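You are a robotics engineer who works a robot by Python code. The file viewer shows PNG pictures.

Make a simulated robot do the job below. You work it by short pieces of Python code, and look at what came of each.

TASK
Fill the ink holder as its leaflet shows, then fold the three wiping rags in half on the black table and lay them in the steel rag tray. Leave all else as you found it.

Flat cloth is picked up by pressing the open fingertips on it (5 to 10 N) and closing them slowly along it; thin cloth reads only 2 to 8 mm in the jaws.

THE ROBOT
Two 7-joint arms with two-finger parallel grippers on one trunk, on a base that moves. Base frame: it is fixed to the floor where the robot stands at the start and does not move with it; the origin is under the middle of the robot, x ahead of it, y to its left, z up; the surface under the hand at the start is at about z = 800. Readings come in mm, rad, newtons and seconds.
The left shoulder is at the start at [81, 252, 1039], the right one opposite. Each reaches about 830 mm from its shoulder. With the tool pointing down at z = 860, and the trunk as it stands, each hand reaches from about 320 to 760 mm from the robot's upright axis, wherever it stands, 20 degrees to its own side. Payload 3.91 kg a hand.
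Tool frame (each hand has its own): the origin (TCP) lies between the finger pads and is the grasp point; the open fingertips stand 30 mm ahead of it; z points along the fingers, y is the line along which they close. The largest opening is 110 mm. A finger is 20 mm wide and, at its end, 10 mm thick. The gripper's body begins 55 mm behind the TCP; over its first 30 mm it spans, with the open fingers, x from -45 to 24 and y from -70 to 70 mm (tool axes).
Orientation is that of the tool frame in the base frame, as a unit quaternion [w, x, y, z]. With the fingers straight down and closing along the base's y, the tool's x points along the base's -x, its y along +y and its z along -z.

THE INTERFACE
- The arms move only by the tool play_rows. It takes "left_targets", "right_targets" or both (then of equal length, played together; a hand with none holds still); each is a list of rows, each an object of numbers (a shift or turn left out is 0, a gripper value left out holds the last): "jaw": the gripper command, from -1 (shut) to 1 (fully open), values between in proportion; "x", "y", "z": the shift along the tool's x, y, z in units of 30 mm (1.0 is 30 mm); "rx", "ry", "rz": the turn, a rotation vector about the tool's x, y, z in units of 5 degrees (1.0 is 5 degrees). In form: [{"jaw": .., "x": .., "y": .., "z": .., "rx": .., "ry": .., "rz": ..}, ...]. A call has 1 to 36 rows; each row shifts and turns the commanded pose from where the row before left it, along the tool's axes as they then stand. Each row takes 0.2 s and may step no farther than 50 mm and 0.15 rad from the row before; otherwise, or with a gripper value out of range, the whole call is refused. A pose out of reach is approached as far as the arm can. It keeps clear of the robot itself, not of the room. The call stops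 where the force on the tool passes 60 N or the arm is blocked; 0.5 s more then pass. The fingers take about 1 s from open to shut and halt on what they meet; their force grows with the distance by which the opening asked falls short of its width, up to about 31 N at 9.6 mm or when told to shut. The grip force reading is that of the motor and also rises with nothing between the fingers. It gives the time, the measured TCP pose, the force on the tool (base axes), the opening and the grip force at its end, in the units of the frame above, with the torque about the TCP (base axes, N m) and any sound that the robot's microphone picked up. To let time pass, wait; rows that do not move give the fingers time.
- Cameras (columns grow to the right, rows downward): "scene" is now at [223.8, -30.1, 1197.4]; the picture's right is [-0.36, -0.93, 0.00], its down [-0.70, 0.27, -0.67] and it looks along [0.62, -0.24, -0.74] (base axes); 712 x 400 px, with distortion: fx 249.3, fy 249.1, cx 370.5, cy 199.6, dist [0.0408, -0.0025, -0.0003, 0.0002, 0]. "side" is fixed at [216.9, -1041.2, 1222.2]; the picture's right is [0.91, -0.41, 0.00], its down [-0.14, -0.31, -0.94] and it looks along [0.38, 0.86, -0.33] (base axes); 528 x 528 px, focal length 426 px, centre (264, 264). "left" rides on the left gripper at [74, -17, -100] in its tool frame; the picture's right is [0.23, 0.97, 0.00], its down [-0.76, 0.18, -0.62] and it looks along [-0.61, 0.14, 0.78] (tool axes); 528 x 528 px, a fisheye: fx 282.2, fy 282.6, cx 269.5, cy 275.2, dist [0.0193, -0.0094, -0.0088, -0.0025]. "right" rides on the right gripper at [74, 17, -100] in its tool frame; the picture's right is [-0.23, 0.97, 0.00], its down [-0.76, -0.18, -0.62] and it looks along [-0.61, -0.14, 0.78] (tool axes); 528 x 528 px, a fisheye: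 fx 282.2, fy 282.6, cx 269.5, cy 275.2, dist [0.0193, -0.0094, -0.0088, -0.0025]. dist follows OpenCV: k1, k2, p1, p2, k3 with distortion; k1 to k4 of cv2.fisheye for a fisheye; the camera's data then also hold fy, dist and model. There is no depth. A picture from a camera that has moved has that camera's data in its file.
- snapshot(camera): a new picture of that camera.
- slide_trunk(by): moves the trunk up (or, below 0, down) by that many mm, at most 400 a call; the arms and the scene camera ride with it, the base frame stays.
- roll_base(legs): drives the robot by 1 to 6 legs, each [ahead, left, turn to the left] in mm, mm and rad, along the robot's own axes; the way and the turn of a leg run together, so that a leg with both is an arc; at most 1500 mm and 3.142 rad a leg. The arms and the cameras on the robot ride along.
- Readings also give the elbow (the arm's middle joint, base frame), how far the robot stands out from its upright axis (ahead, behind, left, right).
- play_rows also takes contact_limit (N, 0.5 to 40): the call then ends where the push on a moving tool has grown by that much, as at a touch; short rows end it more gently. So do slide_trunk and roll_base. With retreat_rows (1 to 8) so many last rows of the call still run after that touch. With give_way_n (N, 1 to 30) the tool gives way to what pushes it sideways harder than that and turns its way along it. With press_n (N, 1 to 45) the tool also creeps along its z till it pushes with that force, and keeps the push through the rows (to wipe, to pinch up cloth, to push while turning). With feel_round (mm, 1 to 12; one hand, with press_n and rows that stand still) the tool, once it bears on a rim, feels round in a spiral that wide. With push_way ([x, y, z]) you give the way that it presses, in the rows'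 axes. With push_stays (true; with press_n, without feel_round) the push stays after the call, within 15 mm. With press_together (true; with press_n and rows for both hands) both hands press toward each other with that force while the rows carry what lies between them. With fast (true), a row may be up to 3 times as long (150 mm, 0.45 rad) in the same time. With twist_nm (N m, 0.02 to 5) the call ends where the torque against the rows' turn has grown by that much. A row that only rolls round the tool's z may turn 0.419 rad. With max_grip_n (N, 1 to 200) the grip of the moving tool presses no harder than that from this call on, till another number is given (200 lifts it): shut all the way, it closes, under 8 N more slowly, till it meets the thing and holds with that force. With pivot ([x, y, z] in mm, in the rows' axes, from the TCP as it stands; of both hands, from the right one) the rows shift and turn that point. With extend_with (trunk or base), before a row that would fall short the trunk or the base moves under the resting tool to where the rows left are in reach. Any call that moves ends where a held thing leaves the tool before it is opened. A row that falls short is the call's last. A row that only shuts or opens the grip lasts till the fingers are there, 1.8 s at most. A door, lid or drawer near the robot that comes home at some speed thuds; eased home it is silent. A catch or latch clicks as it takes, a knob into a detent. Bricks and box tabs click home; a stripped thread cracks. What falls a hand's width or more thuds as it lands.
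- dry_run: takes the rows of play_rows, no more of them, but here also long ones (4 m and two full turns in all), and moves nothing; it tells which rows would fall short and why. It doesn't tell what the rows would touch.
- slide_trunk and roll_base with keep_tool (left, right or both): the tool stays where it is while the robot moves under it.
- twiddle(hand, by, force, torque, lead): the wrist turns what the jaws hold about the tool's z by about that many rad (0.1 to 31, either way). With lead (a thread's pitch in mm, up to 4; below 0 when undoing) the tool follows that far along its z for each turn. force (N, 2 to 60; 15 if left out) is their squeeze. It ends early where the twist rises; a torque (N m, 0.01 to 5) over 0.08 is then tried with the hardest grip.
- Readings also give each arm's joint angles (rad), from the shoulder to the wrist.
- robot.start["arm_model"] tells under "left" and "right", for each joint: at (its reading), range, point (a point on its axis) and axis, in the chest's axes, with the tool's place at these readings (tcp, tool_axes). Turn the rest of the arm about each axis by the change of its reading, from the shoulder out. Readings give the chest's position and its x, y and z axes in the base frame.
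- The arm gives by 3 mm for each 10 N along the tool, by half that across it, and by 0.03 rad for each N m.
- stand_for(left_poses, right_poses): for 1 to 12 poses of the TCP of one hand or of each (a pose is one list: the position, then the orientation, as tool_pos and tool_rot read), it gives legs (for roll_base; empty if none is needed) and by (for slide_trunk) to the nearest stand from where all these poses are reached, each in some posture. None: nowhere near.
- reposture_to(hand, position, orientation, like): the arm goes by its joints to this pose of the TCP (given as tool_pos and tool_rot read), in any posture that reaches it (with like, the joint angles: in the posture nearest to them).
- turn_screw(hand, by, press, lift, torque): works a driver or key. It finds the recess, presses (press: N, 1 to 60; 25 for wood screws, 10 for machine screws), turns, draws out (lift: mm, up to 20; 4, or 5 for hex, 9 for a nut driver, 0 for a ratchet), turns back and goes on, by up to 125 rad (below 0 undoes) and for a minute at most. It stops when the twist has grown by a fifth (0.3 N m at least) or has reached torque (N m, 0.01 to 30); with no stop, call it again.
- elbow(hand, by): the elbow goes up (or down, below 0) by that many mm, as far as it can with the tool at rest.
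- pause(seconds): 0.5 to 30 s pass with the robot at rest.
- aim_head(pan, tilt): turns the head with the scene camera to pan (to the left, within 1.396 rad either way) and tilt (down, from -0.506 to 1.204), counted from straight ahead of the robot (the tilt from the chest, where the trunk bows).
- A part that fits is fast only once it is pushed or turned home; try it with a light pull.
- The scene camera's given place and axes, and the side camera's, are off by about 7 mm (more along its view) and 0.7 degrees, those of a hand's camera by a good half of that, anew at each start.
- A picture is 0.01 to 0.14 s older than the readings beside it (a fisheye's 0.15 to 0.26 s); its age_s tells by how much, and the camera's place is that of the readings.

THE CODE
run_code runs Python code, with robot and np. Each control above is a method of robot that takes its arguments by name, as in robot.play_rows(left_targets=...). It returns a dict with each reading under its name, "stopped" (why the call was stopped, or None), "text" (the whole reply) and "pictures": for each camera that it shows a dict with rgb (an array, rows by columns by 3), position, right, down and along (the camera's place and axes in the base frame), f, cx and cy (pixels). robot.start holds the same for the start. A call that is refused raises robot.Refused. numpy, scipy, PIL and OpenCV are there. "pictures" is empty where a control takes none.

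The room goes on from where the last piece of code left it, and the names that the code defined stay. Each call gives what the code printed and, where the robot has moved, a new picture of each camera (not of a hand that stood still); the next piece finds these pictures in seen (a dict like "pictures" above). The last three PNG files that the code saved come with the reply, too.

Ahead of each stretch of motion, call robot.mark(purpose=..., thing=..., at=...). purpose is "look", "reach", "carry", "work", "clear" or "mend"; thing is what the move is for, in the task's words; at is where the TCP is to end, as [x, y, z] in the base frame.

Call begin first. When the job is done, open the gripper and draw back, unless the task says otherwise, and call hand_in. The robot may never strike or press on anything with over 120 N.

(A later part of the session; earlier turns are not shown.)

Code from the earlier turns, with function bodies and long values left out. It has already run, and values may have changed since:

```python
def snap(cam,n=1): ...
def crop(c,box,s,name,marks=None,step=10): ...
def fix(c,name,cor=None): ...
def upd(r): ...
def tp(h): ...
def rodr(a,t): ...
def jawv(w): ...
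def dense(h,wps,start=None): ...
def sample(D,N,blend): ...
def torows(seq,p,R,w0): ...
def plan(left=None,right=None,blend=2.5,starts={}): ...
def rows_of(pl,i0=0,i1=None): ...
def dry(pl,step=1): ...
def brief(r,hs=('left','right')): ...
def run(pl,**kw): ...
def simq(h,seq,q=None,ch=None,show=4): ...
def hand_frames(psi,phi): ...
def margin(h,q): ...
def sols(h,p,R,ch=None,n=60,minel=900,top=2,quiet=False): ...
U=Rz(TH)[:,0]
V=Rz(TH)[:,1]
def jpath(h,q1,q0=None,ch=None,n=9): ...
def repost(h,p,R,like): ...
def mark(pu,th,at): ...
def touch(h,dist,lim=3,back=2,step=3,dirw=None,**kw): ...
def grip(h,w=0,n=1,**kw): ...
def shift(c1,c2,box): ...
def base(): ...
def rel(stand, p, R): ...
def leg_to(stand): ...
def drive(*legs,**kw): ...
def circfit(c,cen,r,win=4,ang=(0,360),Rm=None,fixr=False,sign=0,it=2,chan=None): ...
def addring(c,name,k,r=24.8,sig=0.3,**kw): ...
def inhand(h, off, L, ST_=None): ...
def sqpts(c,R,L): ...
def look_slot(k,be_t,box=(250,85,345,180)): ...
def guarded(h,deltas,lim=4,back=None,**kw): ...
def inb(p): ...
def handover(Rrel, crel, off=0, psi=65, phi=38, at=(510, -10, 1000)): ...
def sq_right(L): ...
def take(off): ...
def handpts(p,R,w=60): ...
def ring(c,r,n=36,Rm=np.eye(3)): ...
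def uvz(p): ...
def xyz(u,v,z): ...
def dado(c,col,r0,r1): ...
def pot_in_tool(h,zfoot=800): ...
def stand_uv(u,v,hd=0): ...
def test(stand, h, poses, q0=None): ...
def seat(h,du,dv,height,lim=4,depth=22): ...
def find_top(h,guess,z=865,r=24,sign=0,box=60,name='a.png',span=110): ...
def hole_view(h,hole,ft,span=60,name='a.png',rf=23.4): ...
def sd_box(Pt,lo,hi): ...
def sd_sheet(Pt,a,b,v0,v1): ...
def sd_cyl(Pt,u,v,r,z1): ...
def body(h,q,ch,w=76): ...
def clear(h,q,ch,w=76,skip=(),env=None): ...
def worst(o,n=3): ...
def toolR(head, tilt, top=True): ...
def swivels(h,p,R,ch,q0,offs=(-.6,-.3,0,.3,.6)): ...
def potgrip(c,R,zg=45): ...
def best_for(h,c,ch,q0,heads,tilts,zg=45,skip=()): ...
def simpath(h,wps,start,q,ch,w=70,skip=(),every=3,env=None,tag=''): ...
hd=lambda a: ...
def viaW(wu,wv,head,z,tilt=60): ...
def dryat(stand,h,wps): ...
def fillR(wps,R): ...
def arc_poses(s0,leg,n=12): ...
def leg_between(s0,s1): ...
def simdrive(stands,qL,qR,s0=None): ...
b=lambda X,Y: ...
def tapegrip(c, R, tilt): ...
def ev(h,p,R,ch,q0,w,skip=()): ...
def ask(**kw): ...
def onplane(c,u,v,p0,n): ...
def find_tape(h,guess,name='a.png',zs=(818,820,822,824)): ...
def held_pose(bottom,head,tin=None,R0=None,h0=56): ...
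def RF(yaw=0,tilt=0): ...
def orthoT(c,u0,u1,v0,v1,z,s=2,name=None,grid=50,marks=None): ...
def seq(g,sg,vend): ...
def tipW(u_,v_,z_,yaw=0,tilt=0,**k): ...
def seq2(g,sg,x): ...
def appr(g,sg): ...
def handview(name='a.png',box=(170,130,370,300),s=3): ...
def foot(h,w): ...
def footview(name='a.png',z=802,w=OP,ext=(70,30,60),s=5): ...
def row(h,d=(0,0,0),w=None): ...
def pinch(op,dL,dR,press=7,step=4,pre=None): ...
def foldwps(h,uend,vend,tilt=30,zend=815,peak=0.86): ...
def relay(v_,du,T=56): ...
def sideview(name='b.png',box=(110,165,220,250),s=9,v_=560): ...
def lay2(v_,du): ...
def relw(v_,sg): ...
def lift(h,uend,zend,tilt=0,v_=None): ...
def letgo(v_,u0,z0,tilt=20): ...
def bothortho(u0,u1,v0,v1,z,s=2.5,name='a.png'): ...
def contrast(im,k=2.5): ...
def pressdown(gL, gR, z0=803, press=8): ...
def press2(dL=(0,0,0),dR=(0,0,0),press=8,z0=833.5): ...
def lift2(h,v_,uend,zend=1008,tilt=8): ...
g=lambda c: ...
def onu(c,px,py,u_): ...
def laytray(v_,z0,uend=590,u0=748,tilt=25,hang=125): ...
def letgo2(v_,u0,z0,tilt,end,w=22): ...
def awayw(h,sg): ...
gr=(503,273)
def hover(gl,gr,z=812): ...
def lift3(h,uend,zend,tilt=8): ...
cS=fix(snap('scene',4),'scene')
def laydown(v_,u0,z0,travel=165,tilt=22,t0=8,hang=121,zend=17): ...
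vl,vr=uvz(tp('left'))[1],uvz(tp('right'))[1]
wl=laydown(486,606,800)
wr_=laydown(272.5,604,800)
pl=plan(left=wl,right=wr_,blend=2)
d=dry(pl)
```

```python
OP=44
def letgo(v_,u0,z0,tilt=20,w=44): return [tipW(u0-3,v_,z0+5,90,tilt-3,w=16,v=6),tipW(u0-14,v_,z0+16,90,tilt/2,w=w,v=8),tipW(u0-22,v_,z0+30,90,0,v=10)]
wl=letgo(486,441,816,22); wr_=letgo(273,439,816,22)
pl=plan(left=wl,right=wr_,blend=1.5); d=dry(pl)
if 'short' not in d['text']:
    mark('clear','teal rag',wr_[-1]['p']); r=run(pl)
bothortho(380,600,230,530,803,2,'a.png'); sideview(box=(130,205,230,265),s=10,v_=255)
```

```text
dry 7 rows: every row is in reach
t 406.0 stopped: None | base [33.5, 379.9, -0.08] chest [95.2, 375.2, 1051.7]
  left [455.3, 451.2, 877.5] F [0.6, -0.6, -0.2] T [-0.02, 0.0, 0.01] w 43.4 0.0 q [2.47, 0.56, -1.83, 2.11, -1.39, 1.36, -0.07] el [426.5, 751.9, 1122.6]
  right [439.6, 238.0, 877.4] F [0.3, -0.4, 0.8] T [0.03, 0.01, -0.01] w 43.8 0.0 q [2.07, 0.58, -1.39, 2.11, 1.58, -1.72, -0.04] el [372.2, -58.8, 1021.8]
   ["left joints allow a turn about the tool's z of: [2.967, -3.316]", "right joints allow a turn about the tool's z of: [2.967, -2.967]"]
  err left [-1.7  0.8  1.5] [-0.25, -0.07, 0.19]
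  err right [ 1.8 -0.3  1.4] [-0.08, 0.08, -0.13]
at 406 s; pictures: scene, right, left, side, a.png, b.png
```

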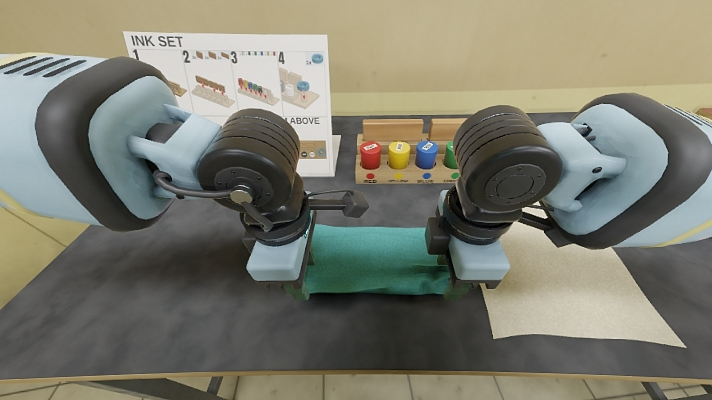

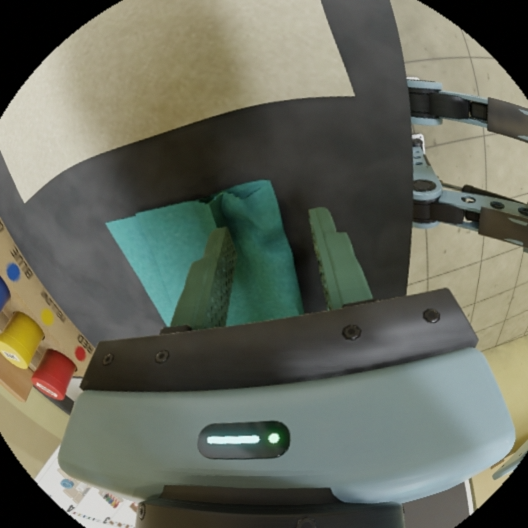

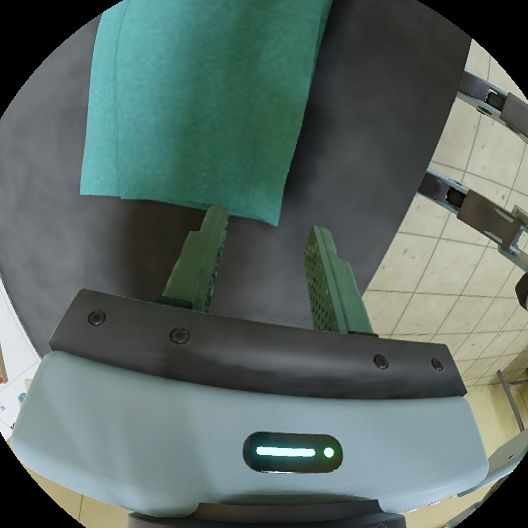

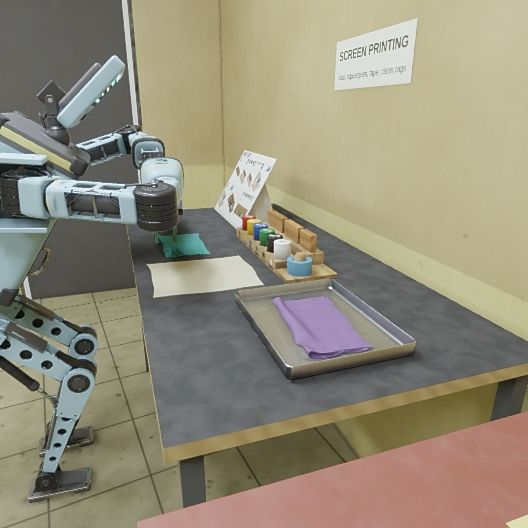

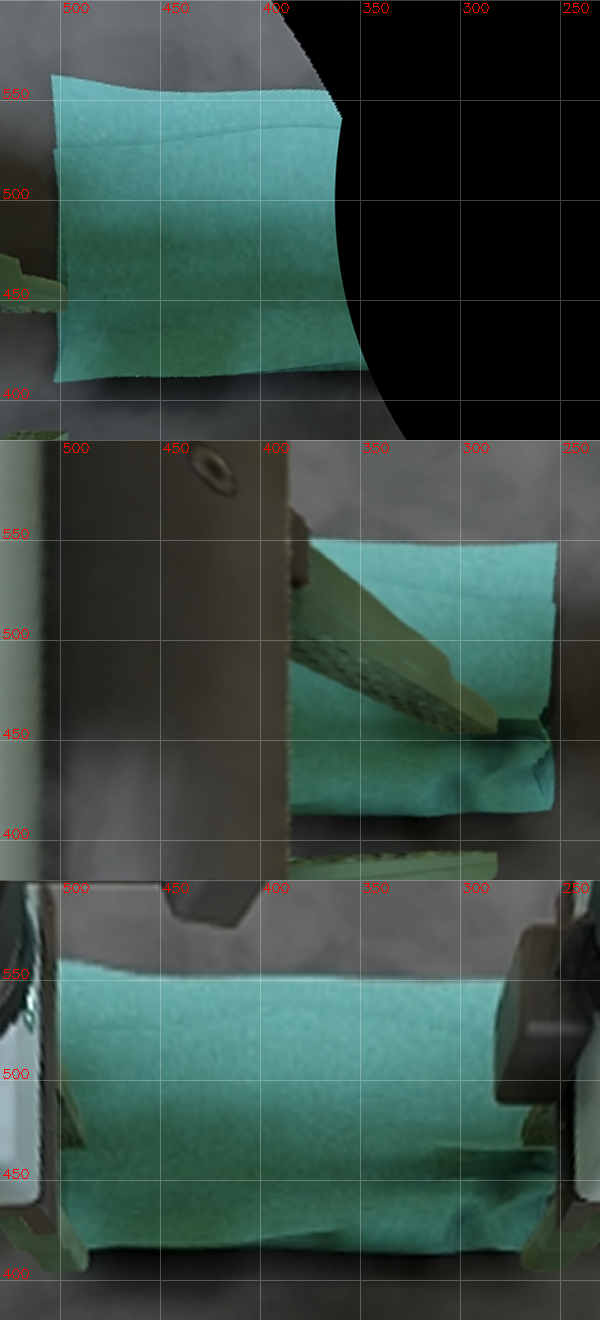

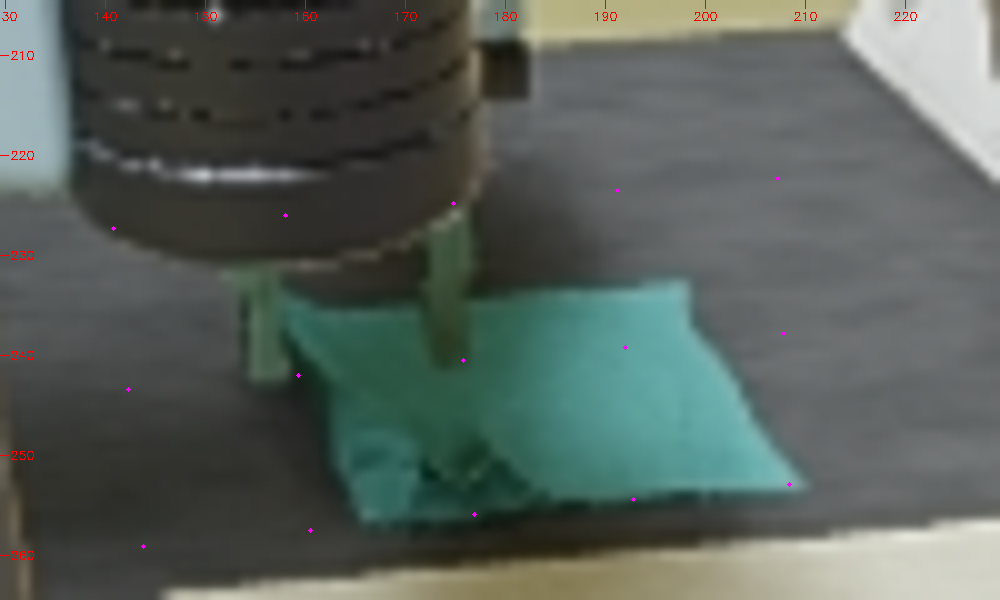

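```python
cR=fix(snap('right',8),'right'); cS=fix(snap('scene',8),'scene'); g=lambda c:dict(c,rgb=(255*(c['rgb']/255.)**0.6).astype('uint8'))
crop(g(cR),(160,160,320,300),6,'a.png'); crop(g(cS),(390,225,470,305),10,'b.png')
```

```text
at 406 s; pictures: a.png, b.png
```

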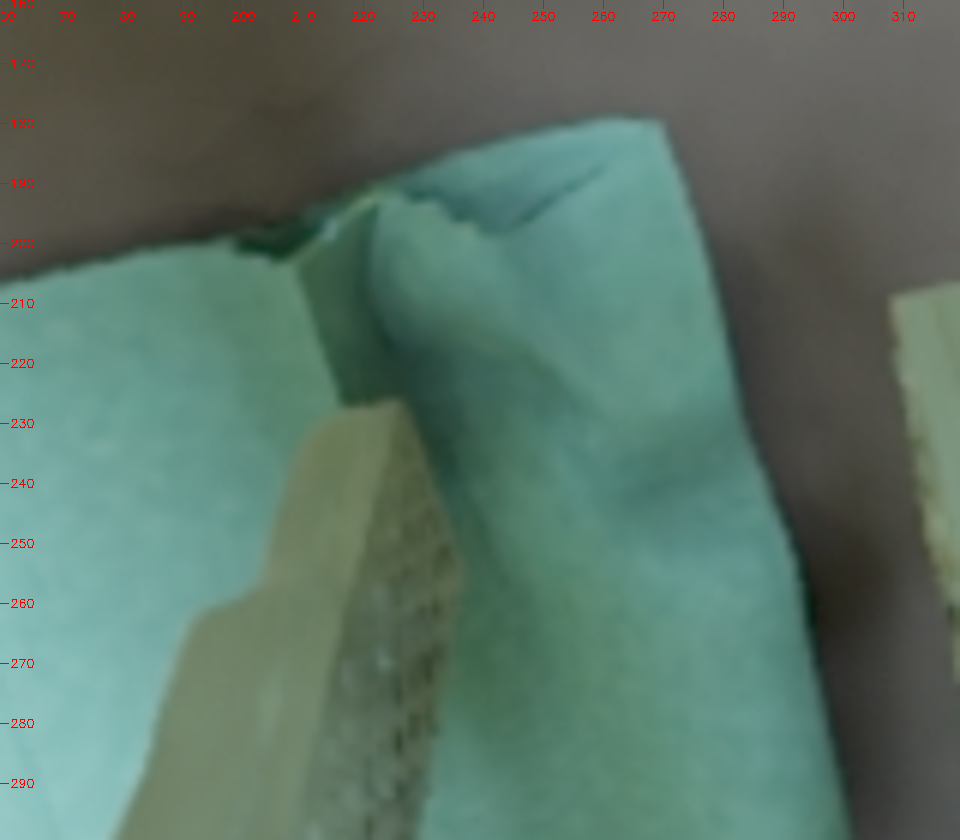

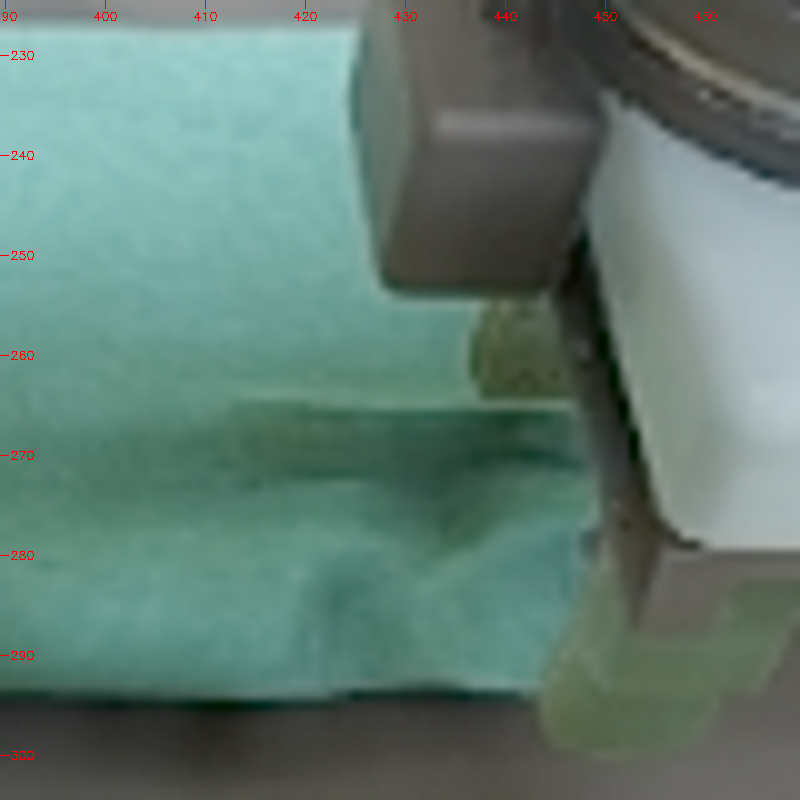

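```python
pl=plan(left=[tipW(470,485,832,90,0,w=24,v=24),tipW(498,485,814,90,0,w=10,v=14)],right=[tipW(468,274,834,90,0,w=24,v=24),tipW(496,274,814,90,0,w=10,v=14)],blend=1.5)
mark('work','teal rag',xyz(523,274,833)); r=run(pl)
f_=press2(press=6,z0=833)
if f_>4:
    n=6; dL=U*32; dR=U*28
    r=upd(robot.play_rows(left_targets=[row('left',dL/n)]*n,right_targets=[row('right',dR/n)]*n,press_n=5)); brief(r); print(uvz(tp('left')),uvz(tp('right')))
bothortho(380,600,230,530,803,2,'a.png')
cR=fix(snap('right',6),'right'); crop(g(cR),(200,120,480,320),3.5,'b.png',step=20)
```

```text
t 408.2 stopped: None | base [33.5, 379.9, -0.08] chest [95.3, 375.3, 1051.7]
  left [537.2, 443.9, 844.0] F [0.6, -0.1, 0.3] T [-0.03, 0.01, -0.02] w 9.2 0.1 q [2.38, 0.48, -1.87, 1.8, -1.42, 1.34, -0.3] el [445.6, 728.4, 1098.7]
  right [514.2, 232.7, 844.3] F [0.1, -0.1, 0.8] T [0.0, 0.01, 0.01] w 10.3 0.1 q [2.03, 0.53, -1.44, 1.84, 1.48, -1.66, -0.28] el [382.0, -42.4, 1009.8]
   ["left joints allow a turn about the tool's z of: [2.618, -3.316]", "right joints allow a turn about the tool's z of: [3.316, -2.618]"]
  err left [1.5 0.9 0. ] [0.16, -0.01, 0.28]
  err right [-2.4 -0.2  0.3] [-0.09, -0.24, 0.35]
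t 410.0 stopped: None | base [33.5, 379.9, -0.08] chest [94.4, 374.2, 1052.6]
  left [536.2, 443.5, 832.6] F [0.4, 0.9, 5.5] T [0.02, -0.02, 0.02] w 9.2 0.0 q [2.35, 0.48, -1.88, 1.8, -1.44, 1.33, -0.29] el [443.7, 731.0, 1092.5]
  right [515.0, 232.9, 832.2] F [-1.1, -0.9, 6.5] T [0.0, -0.03, -0.01] w 10.3 0.3 q [2.01, 0.53, -1.45, 1.83, 1.46, -1.65, -0.28] el [380.4, -42.7, 1000.2]
   ["left joints allow a turn about the tool's z of: [2.618, -3.316]", "right joints allow a turn about the tool's z of: [3.316, -2.618]"]
[498.5 485.5 832.6] [494.4 273.9 832.2]
t 411.7 stopped: None | base [33.5, 379.9, -0.08] chest [94.3, 374.2, 1052.6]
  left [566.9, 440.5, 832.2] F [-2.0, 1.3, 2.9] T [0.01, 0.05, -0.01] w 9.5 0.1 q [2.33, 0.44, -1.86, 1.67, -1.43, 1.35, -0.39] el [448.2, 713.7, 1089.6]
  right [540.1, 229.9, 833.2] F [-2.7, -1.0, 3.5] T [0.02, 0.06, 0.0] w 10.2 0.1 q [2.02, 0.5, -1.45, 1.72, 1.46, -1.65, -0.36] el [381.5, -31.9, 1002.5]
   ["left joints allow a turn about the tool's z of: [2.618, -3.665]", "right joints allow a turn about the tool's z of: [3.491, -2.618]"]
[529.3 485.  832.2] [519.7 272.9 833.2]
at 412 s; pictures: scene, right, left, side, a.png, b.png
```

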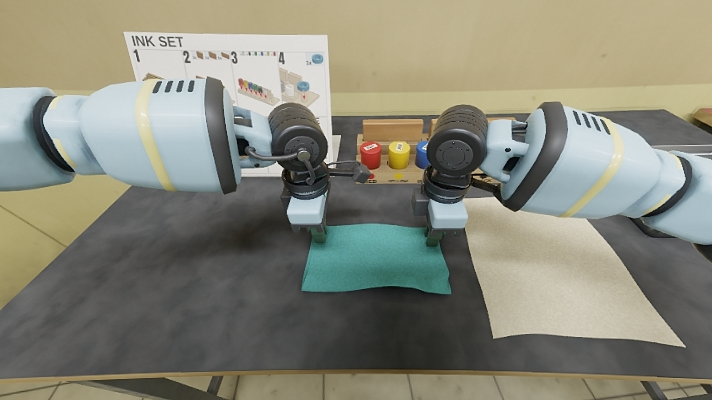

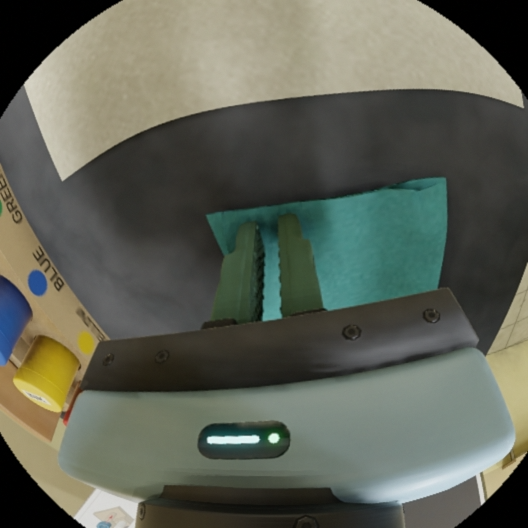

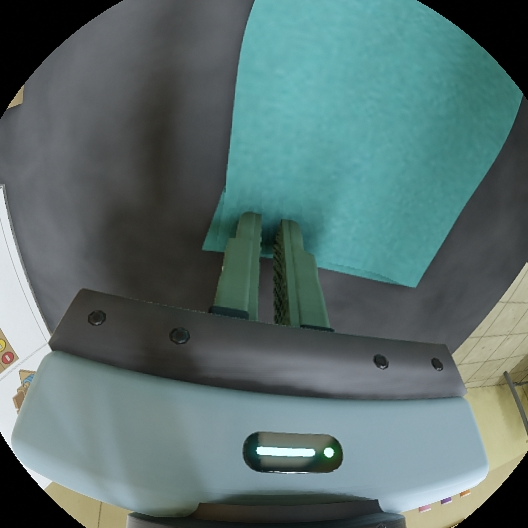

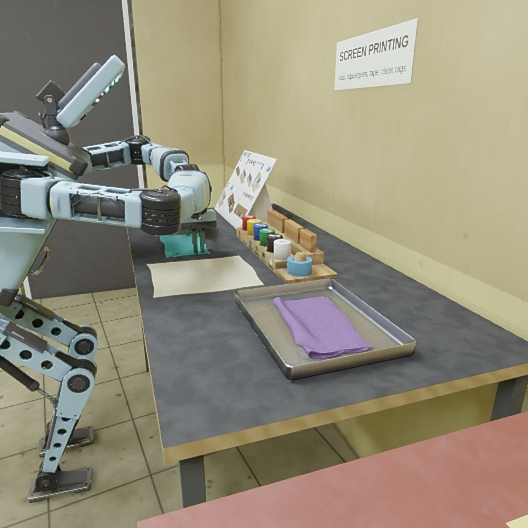

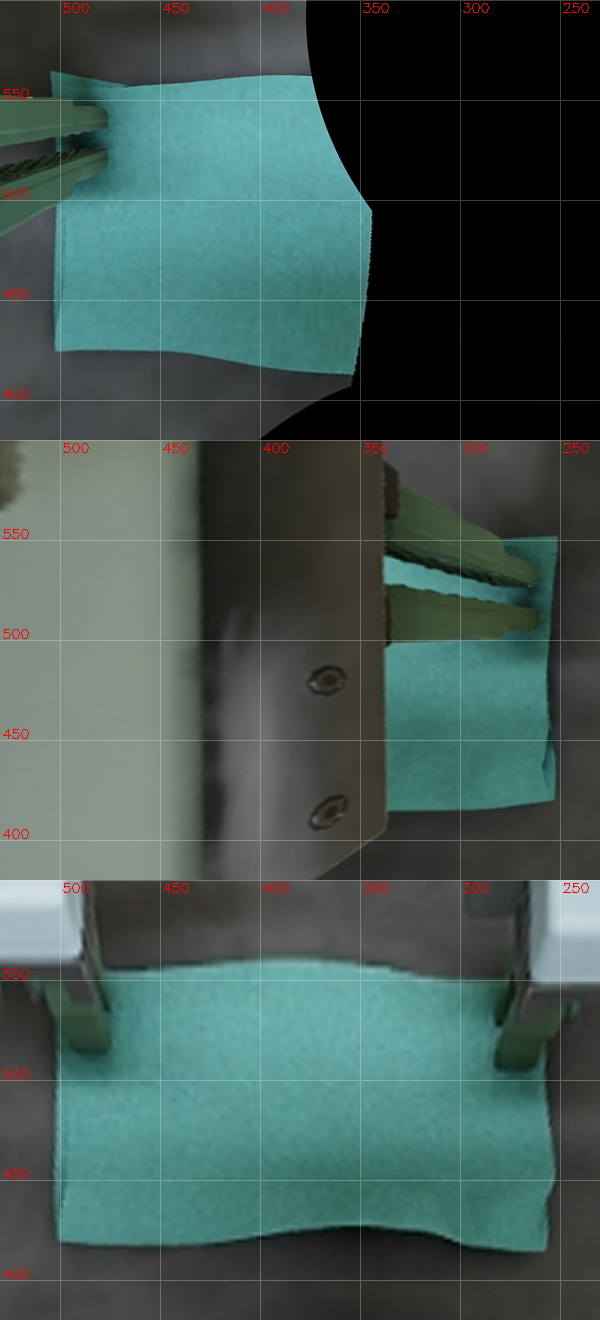

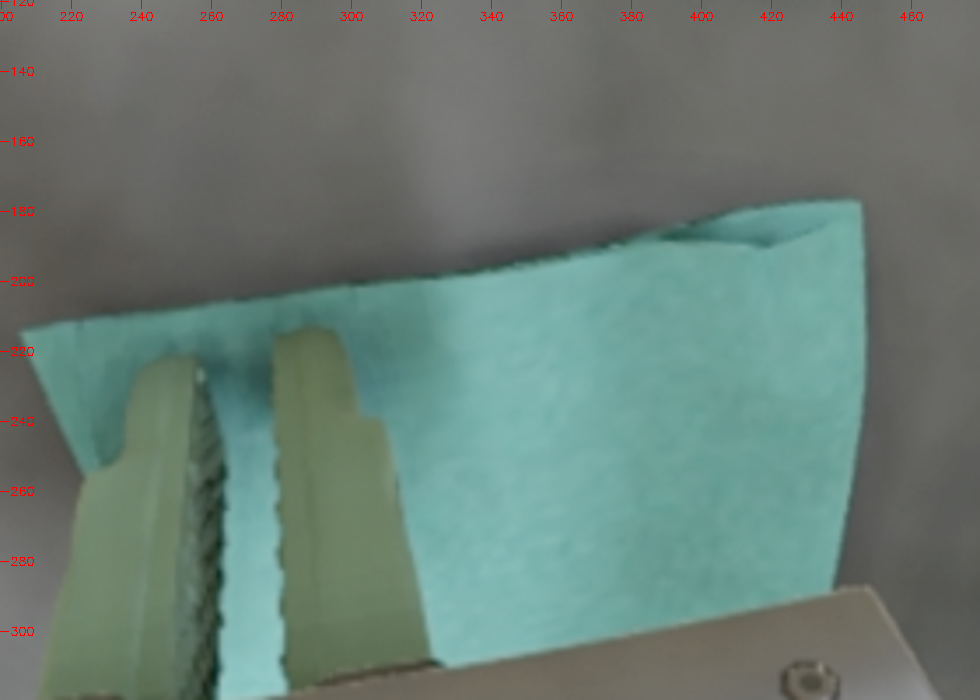

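```python
def tocrease(h,uc,v_):
    u0,v0,z0=uvz(tp(h)); return [tipW(u0,v0,z0-30+12,90,0,v=9),tipW((u0+uc)/2,v_,828,90,1,w=30,v=22),tipW(uc,v_,818,90,2,w=OP,v=16)]
pl=plan(left=tocrease('left',424+7,484),right=tocrease('right',418+7,275),blend=1.5)
mark('reach','teal rag',xyz(441,275,833)); r=run(pl)
ims=footview(z=805,ext=(50,50,50),s=5)
```

```text
t 414.3 stopped: None | base [33.5, 379.9, -0.08] chest [94.8, 373.5, 1051.8]
  left [466.6, 448.4, 846.4] F [-0.5, 0.4, 0.5] T [-0.04, 0.03, 0.0] w 43.9 0.1 q [2.41, 0.55, -1.87, 2.09, -1.5, 1.32, -0.06] el [434.2, 748.0, 1109.9]
  right [448.4, 238.6, 844.1] F [0.3, -0.2, -0.5] T [0.02, -0.02, -0.03] w 43.4 0.1 q [2.01, 0.58, -1.43, 2.1, 1.47, -1.68, -0.06] el [371.3, -58.2, 1004.2]
   ["left joints allow a turn about the tool's z of: [2.793, -3.316]", "right joints allow a turn about the tool's z of: [3.142, -2.967]"]
  err left [-1.2  0.8 -1.6] [0.16, -0.03, -0.13]
  err right [ 3.5 -1.1 -3.9] [0.02, 0.3, -0.29]
at 414 s; pictures: scene, right, left, side, a.png
```

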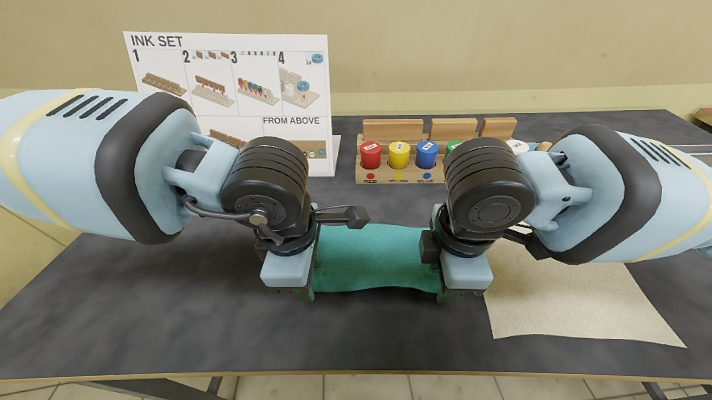

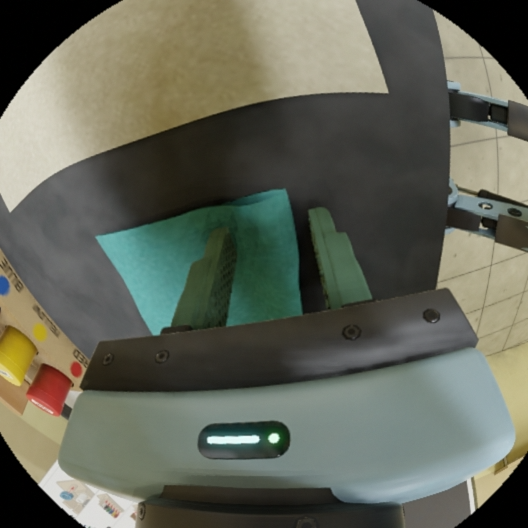

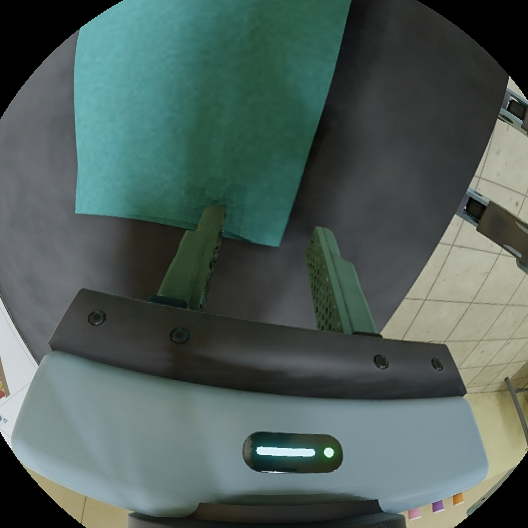

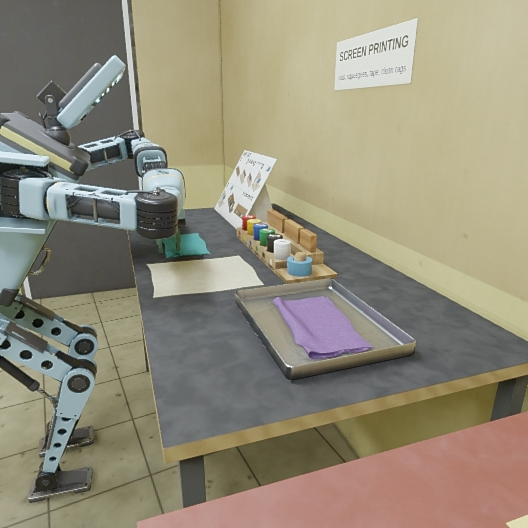

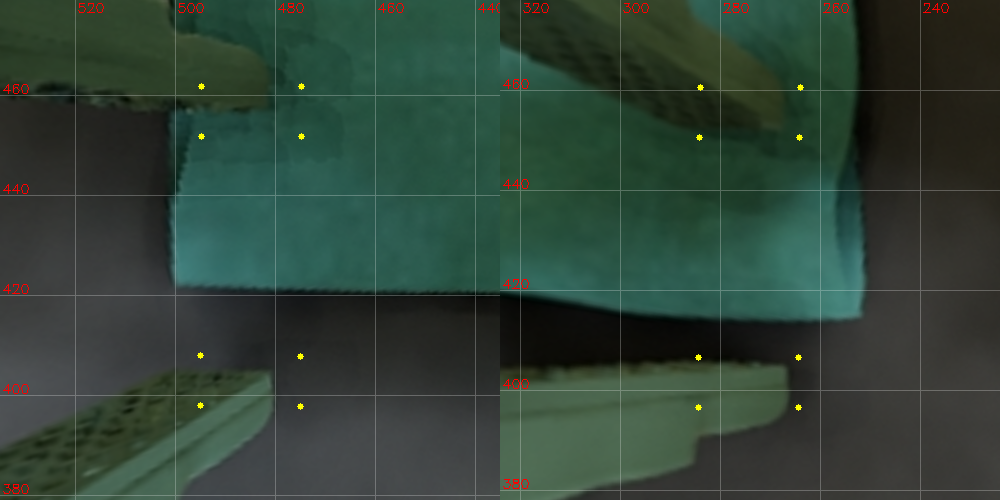

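```python
f_=press2(dL=-V*1,dR=-U*4,press=8,z0=833)
if f_>6: r=pinch(OP,U*16,U*16,press=8,step=4.4)
handview(box=(60,100,380,330),s=2)
bothortho(380,600,230,530,803,2,'b.png')
```

```text
t 416.1 stopped: None | base [33.5, 379.9, -0.08] chest [92.6, 374.1, 1052.0]
  left [468.0, 449.0, 831.2] F [-1.1, 1.2, 5.2] T [0.02, -0.15, 0.05] w 44.0 0.1 q [2.38, 0.54, -1.88, 2.09, -1.54, 1.31, -0.05] el [439.4, 743.5, 1099.6]
  right [443.8, 239.0, 831.9] F [-1.0, -0.4, 9.1] T [-0.09, -0.03, -0.02] w 43.1 0.0 q [1.99, 0.58, -1.45, 2.12, 1.42, -1.66, -0.04] el [369.1, -58.0, 997.0]
   ["left joints allow a turn about the tool's z of: [2.793, -2.967]", "right joints allow a turn about the tool's z of: [3.142, -2.967]"]
[430.1 485.5 831.2] [423.  274.2 831.9]
at 416 s; pictures: scene, right, left, side, a.png, b.png
```

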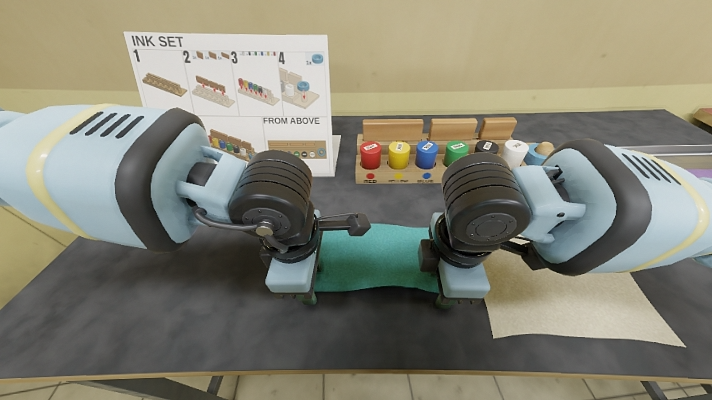

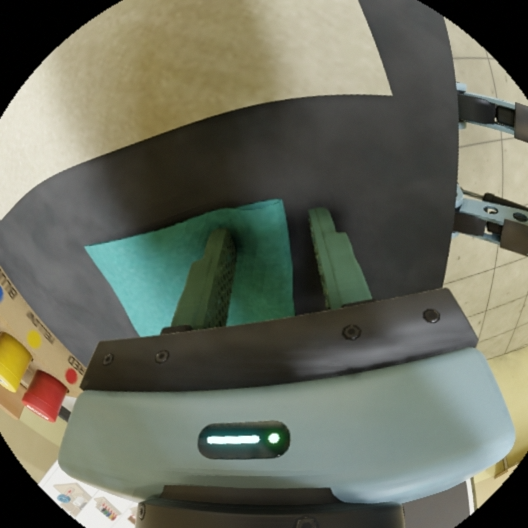

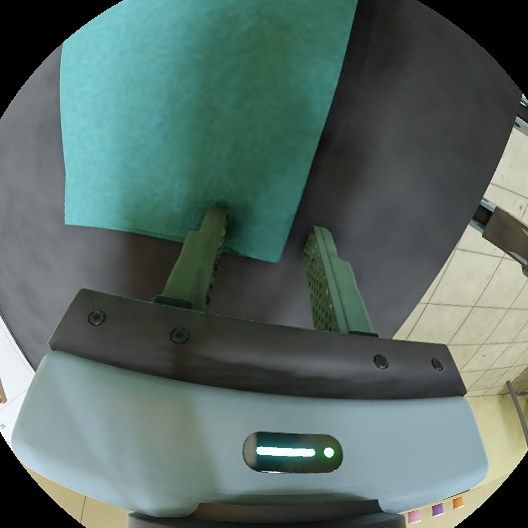

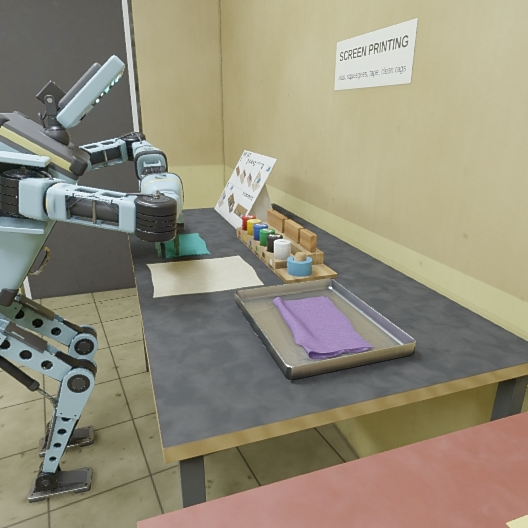

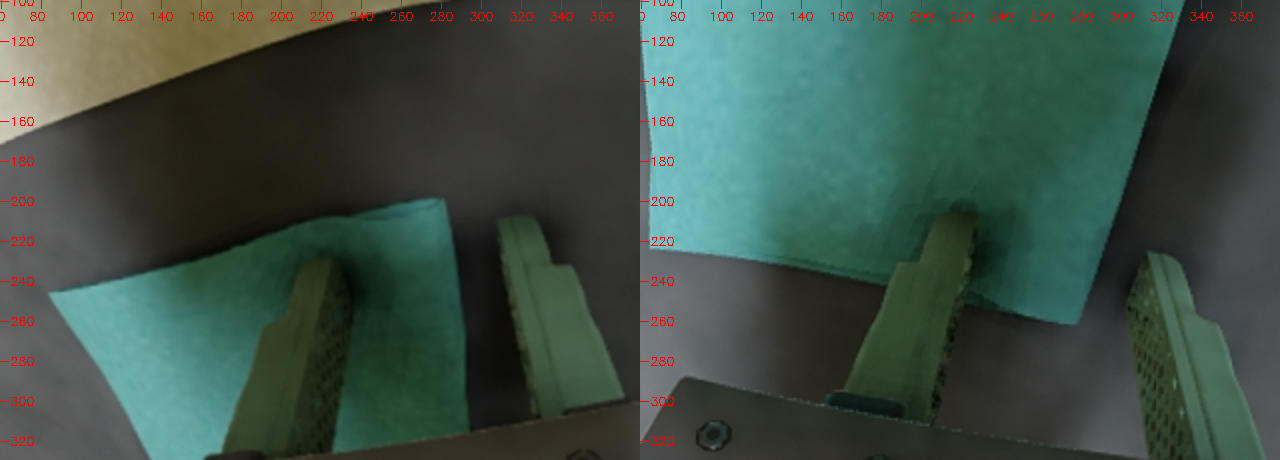

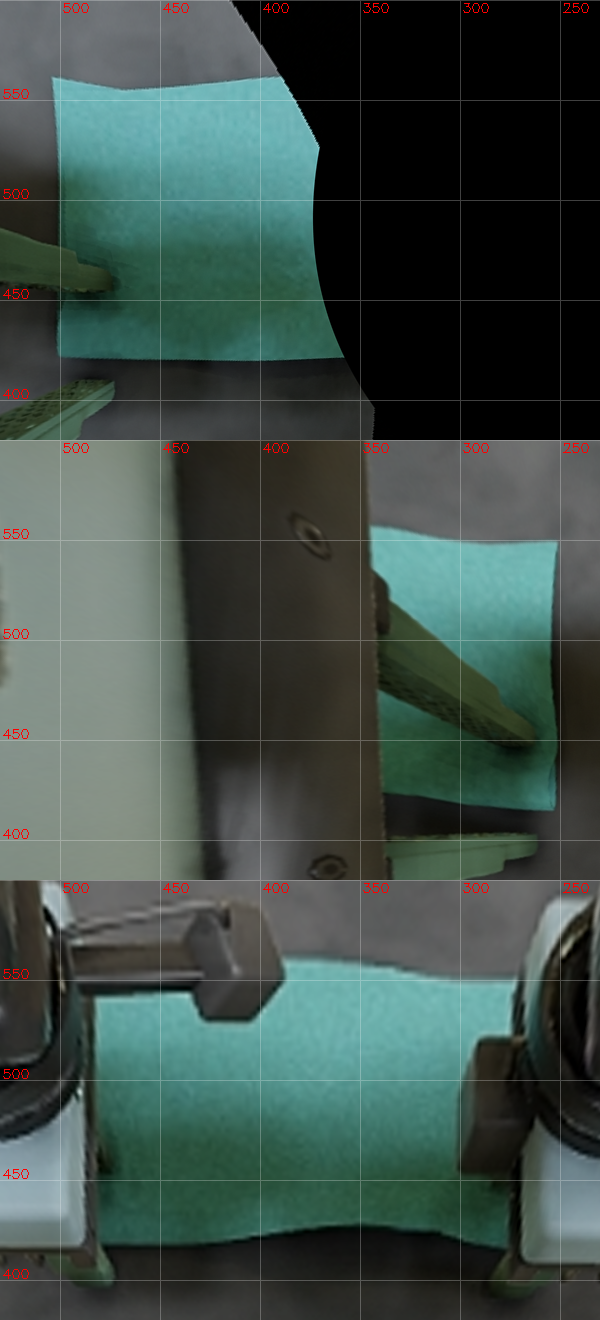

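```python
r=pinch(OP,U*16,U*16,press=8,step=4.4,pre=([{}]*2,[{}]*2))
handview(box=(60,100,380,330),s=2)
bothortho(380,600,230,530,803,2,'b.png')
```

```text
t 423.7 stopped: None | base [33.5, 379.9, -0.08] chest [94.4, 375.0, 1050.9]
  left [482.3, 445.1, 832.1] F [-3.4, -0.7, 9.0] T [-0.02, 0.08, -0.02] w 3.4 31.3 q [2.37, 0.53, -1.87, 2.03, -1.52, 1.31, -0.1] el [436.8, 742.8, 1095.8]
  right [459.6, 241.3, 831.6] F [-4.8, 3.9, 7.8] T [0.14, 0.09, 0.0] w 6.6 4.3 q [1.99, 0.58, -1.44, 2.06, 1.43, -1.66, -0.1] el [372.7, -61.6, 994.5]
   ["left joints allow a turn about the tool's z of: [2.793, -3.142]", "right joints allow a turn about the tool's z of: [3.142, -2.793]"]
[444.6 482.7 832.1] [438.5 277.8 831.6]
at 424 s; pictures: scene, right, left, side, a.png, b.png
```

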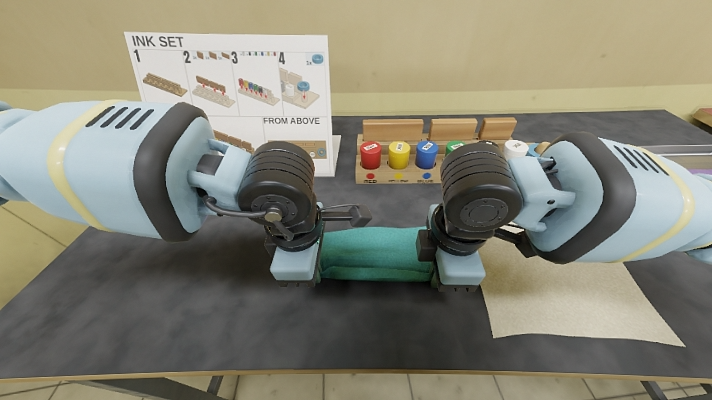

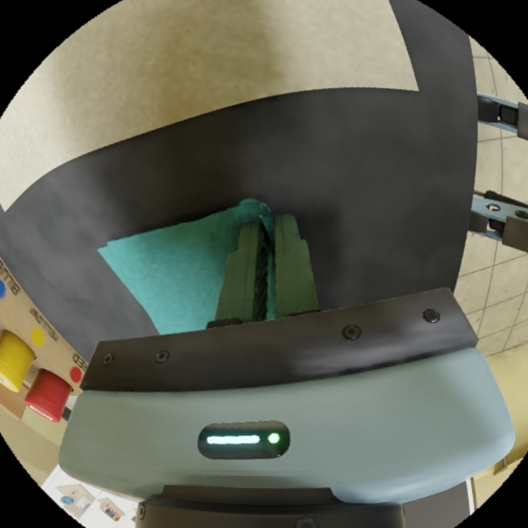

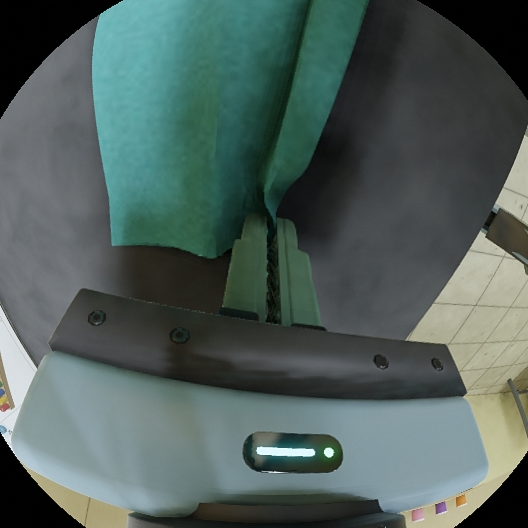

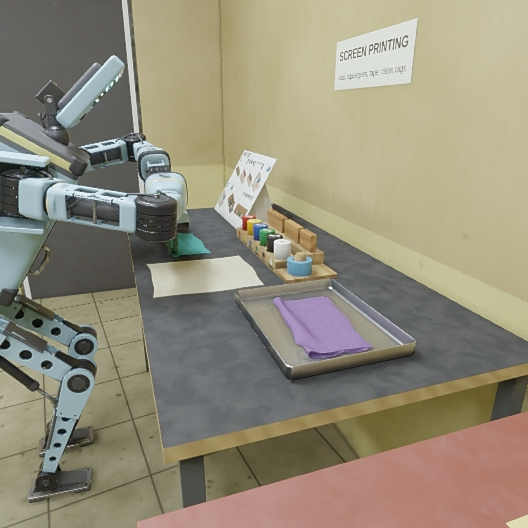

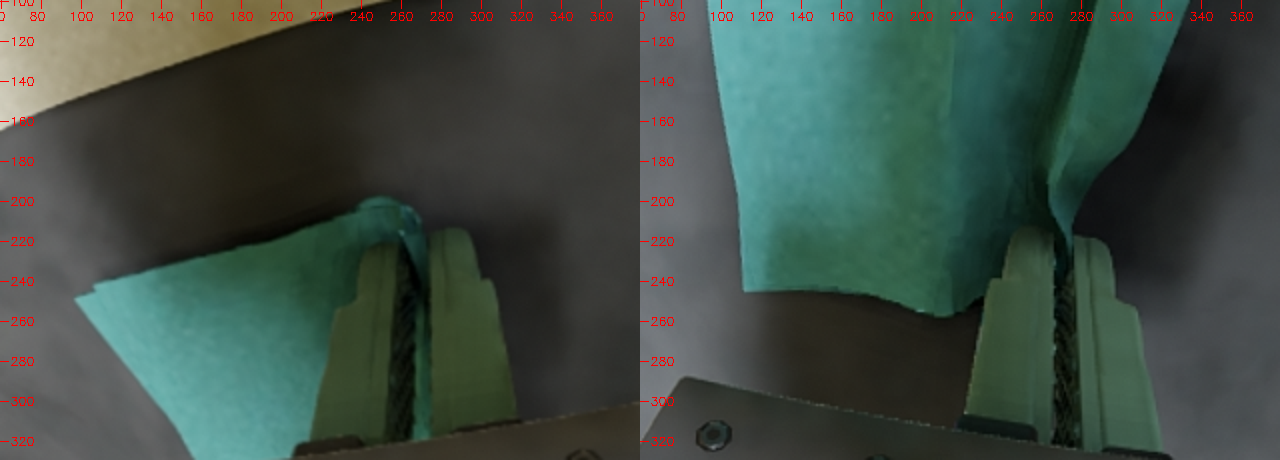

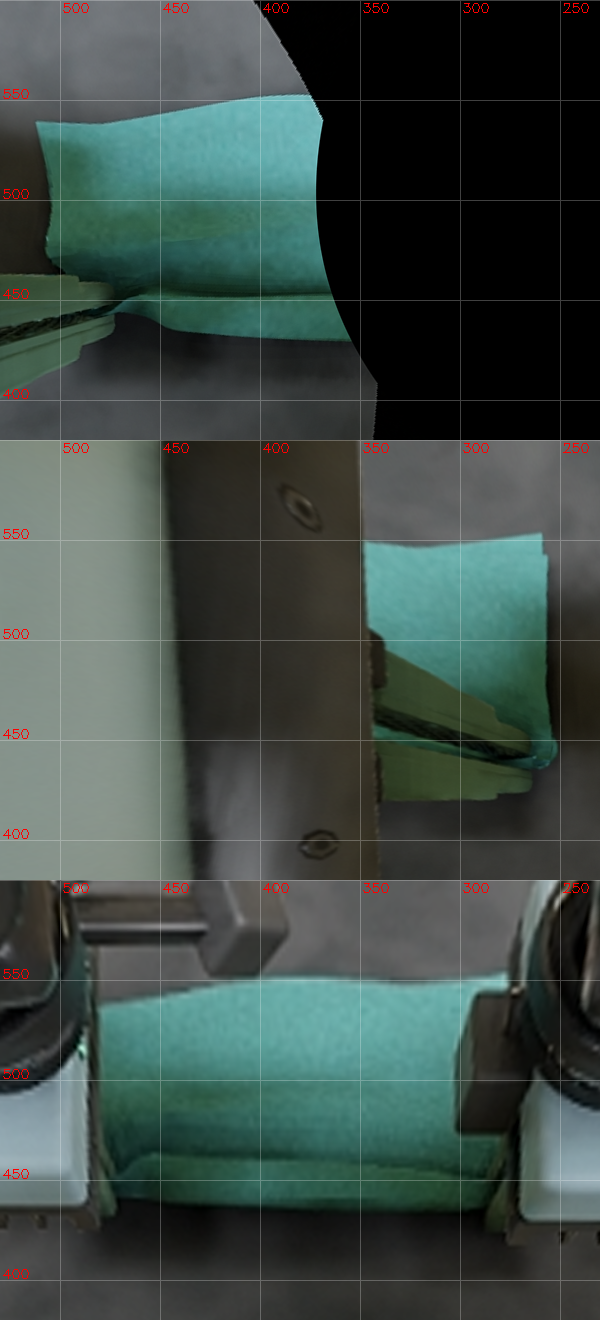

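```python
B=uvz([*base()[:2],0])
def lift2(h,dv,uend,zend=1000,tilt=8):
    u0,v0,z0=uvz(tp(h)); return [tipW(u0+4,v0+dv,z0-30+14,90,1,v=9),tipW(uend-70,v0+dv,920,90,tilt/2,v=26),tipW(uend,v0+dv,zend,90,tilt,v=24)]
wl=lift2('left',-2,B[0]+612); wr_=lift2('right',2,B[0]+612)
pl=plan(left=wl,right=wr_,blend=2.5); d=dry(pl)
if 'short' not in d['text']:
    mark('carry','teal rag',xyz(580,-398,850)); r=run(pl)
cS=fix(snap('scene',4),'scene'); crop(cS,(280,70,480,230),4,'a.png'); sideview(box=(170,150,270,255),s=8,v_=255)
```

```text
dry 15 rows: every row is in reach
t 427.2 stopped: None | base [33.5, 379.9, -0.08] chest [94.8, 374.3, 1052.7]
  left [649.0, 434.1, 1027.2] F [0.7, -1.3, 0.6] T [-0.03, 0.01, 0.03] w 3.1 30.8 q [2.56, 0.32, -1.7, 1.25, -1.32, 1.61, -0.65] el [437.0, 678.9, 1168.4]
  right [633.4, 226.2, 1027.2] F [-0.2, 0.1, -0.1] T [0.0, 0.05, 0.0] w 2.5 30.6 q [2.36, 0.31, -1.36, 1.25, 1.56, -1.82, -0.63] el [406.4, 20.7, 1114.1]
   ["left joints allow a turn about the tool's z of: [2.269, -3.84]", "right joints allow a turn about the tool's z of: [3.491, -2.269]"]
  err left [ 1.6  4.4 -2.5] [-0.17, -0.11, 0.09]
  err right [ 2.3 -3.2 -2.5] [-0.22, 0.14, -0.24]
at 428 s; pictures: scene, right, left, side, a.png, b.png
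```

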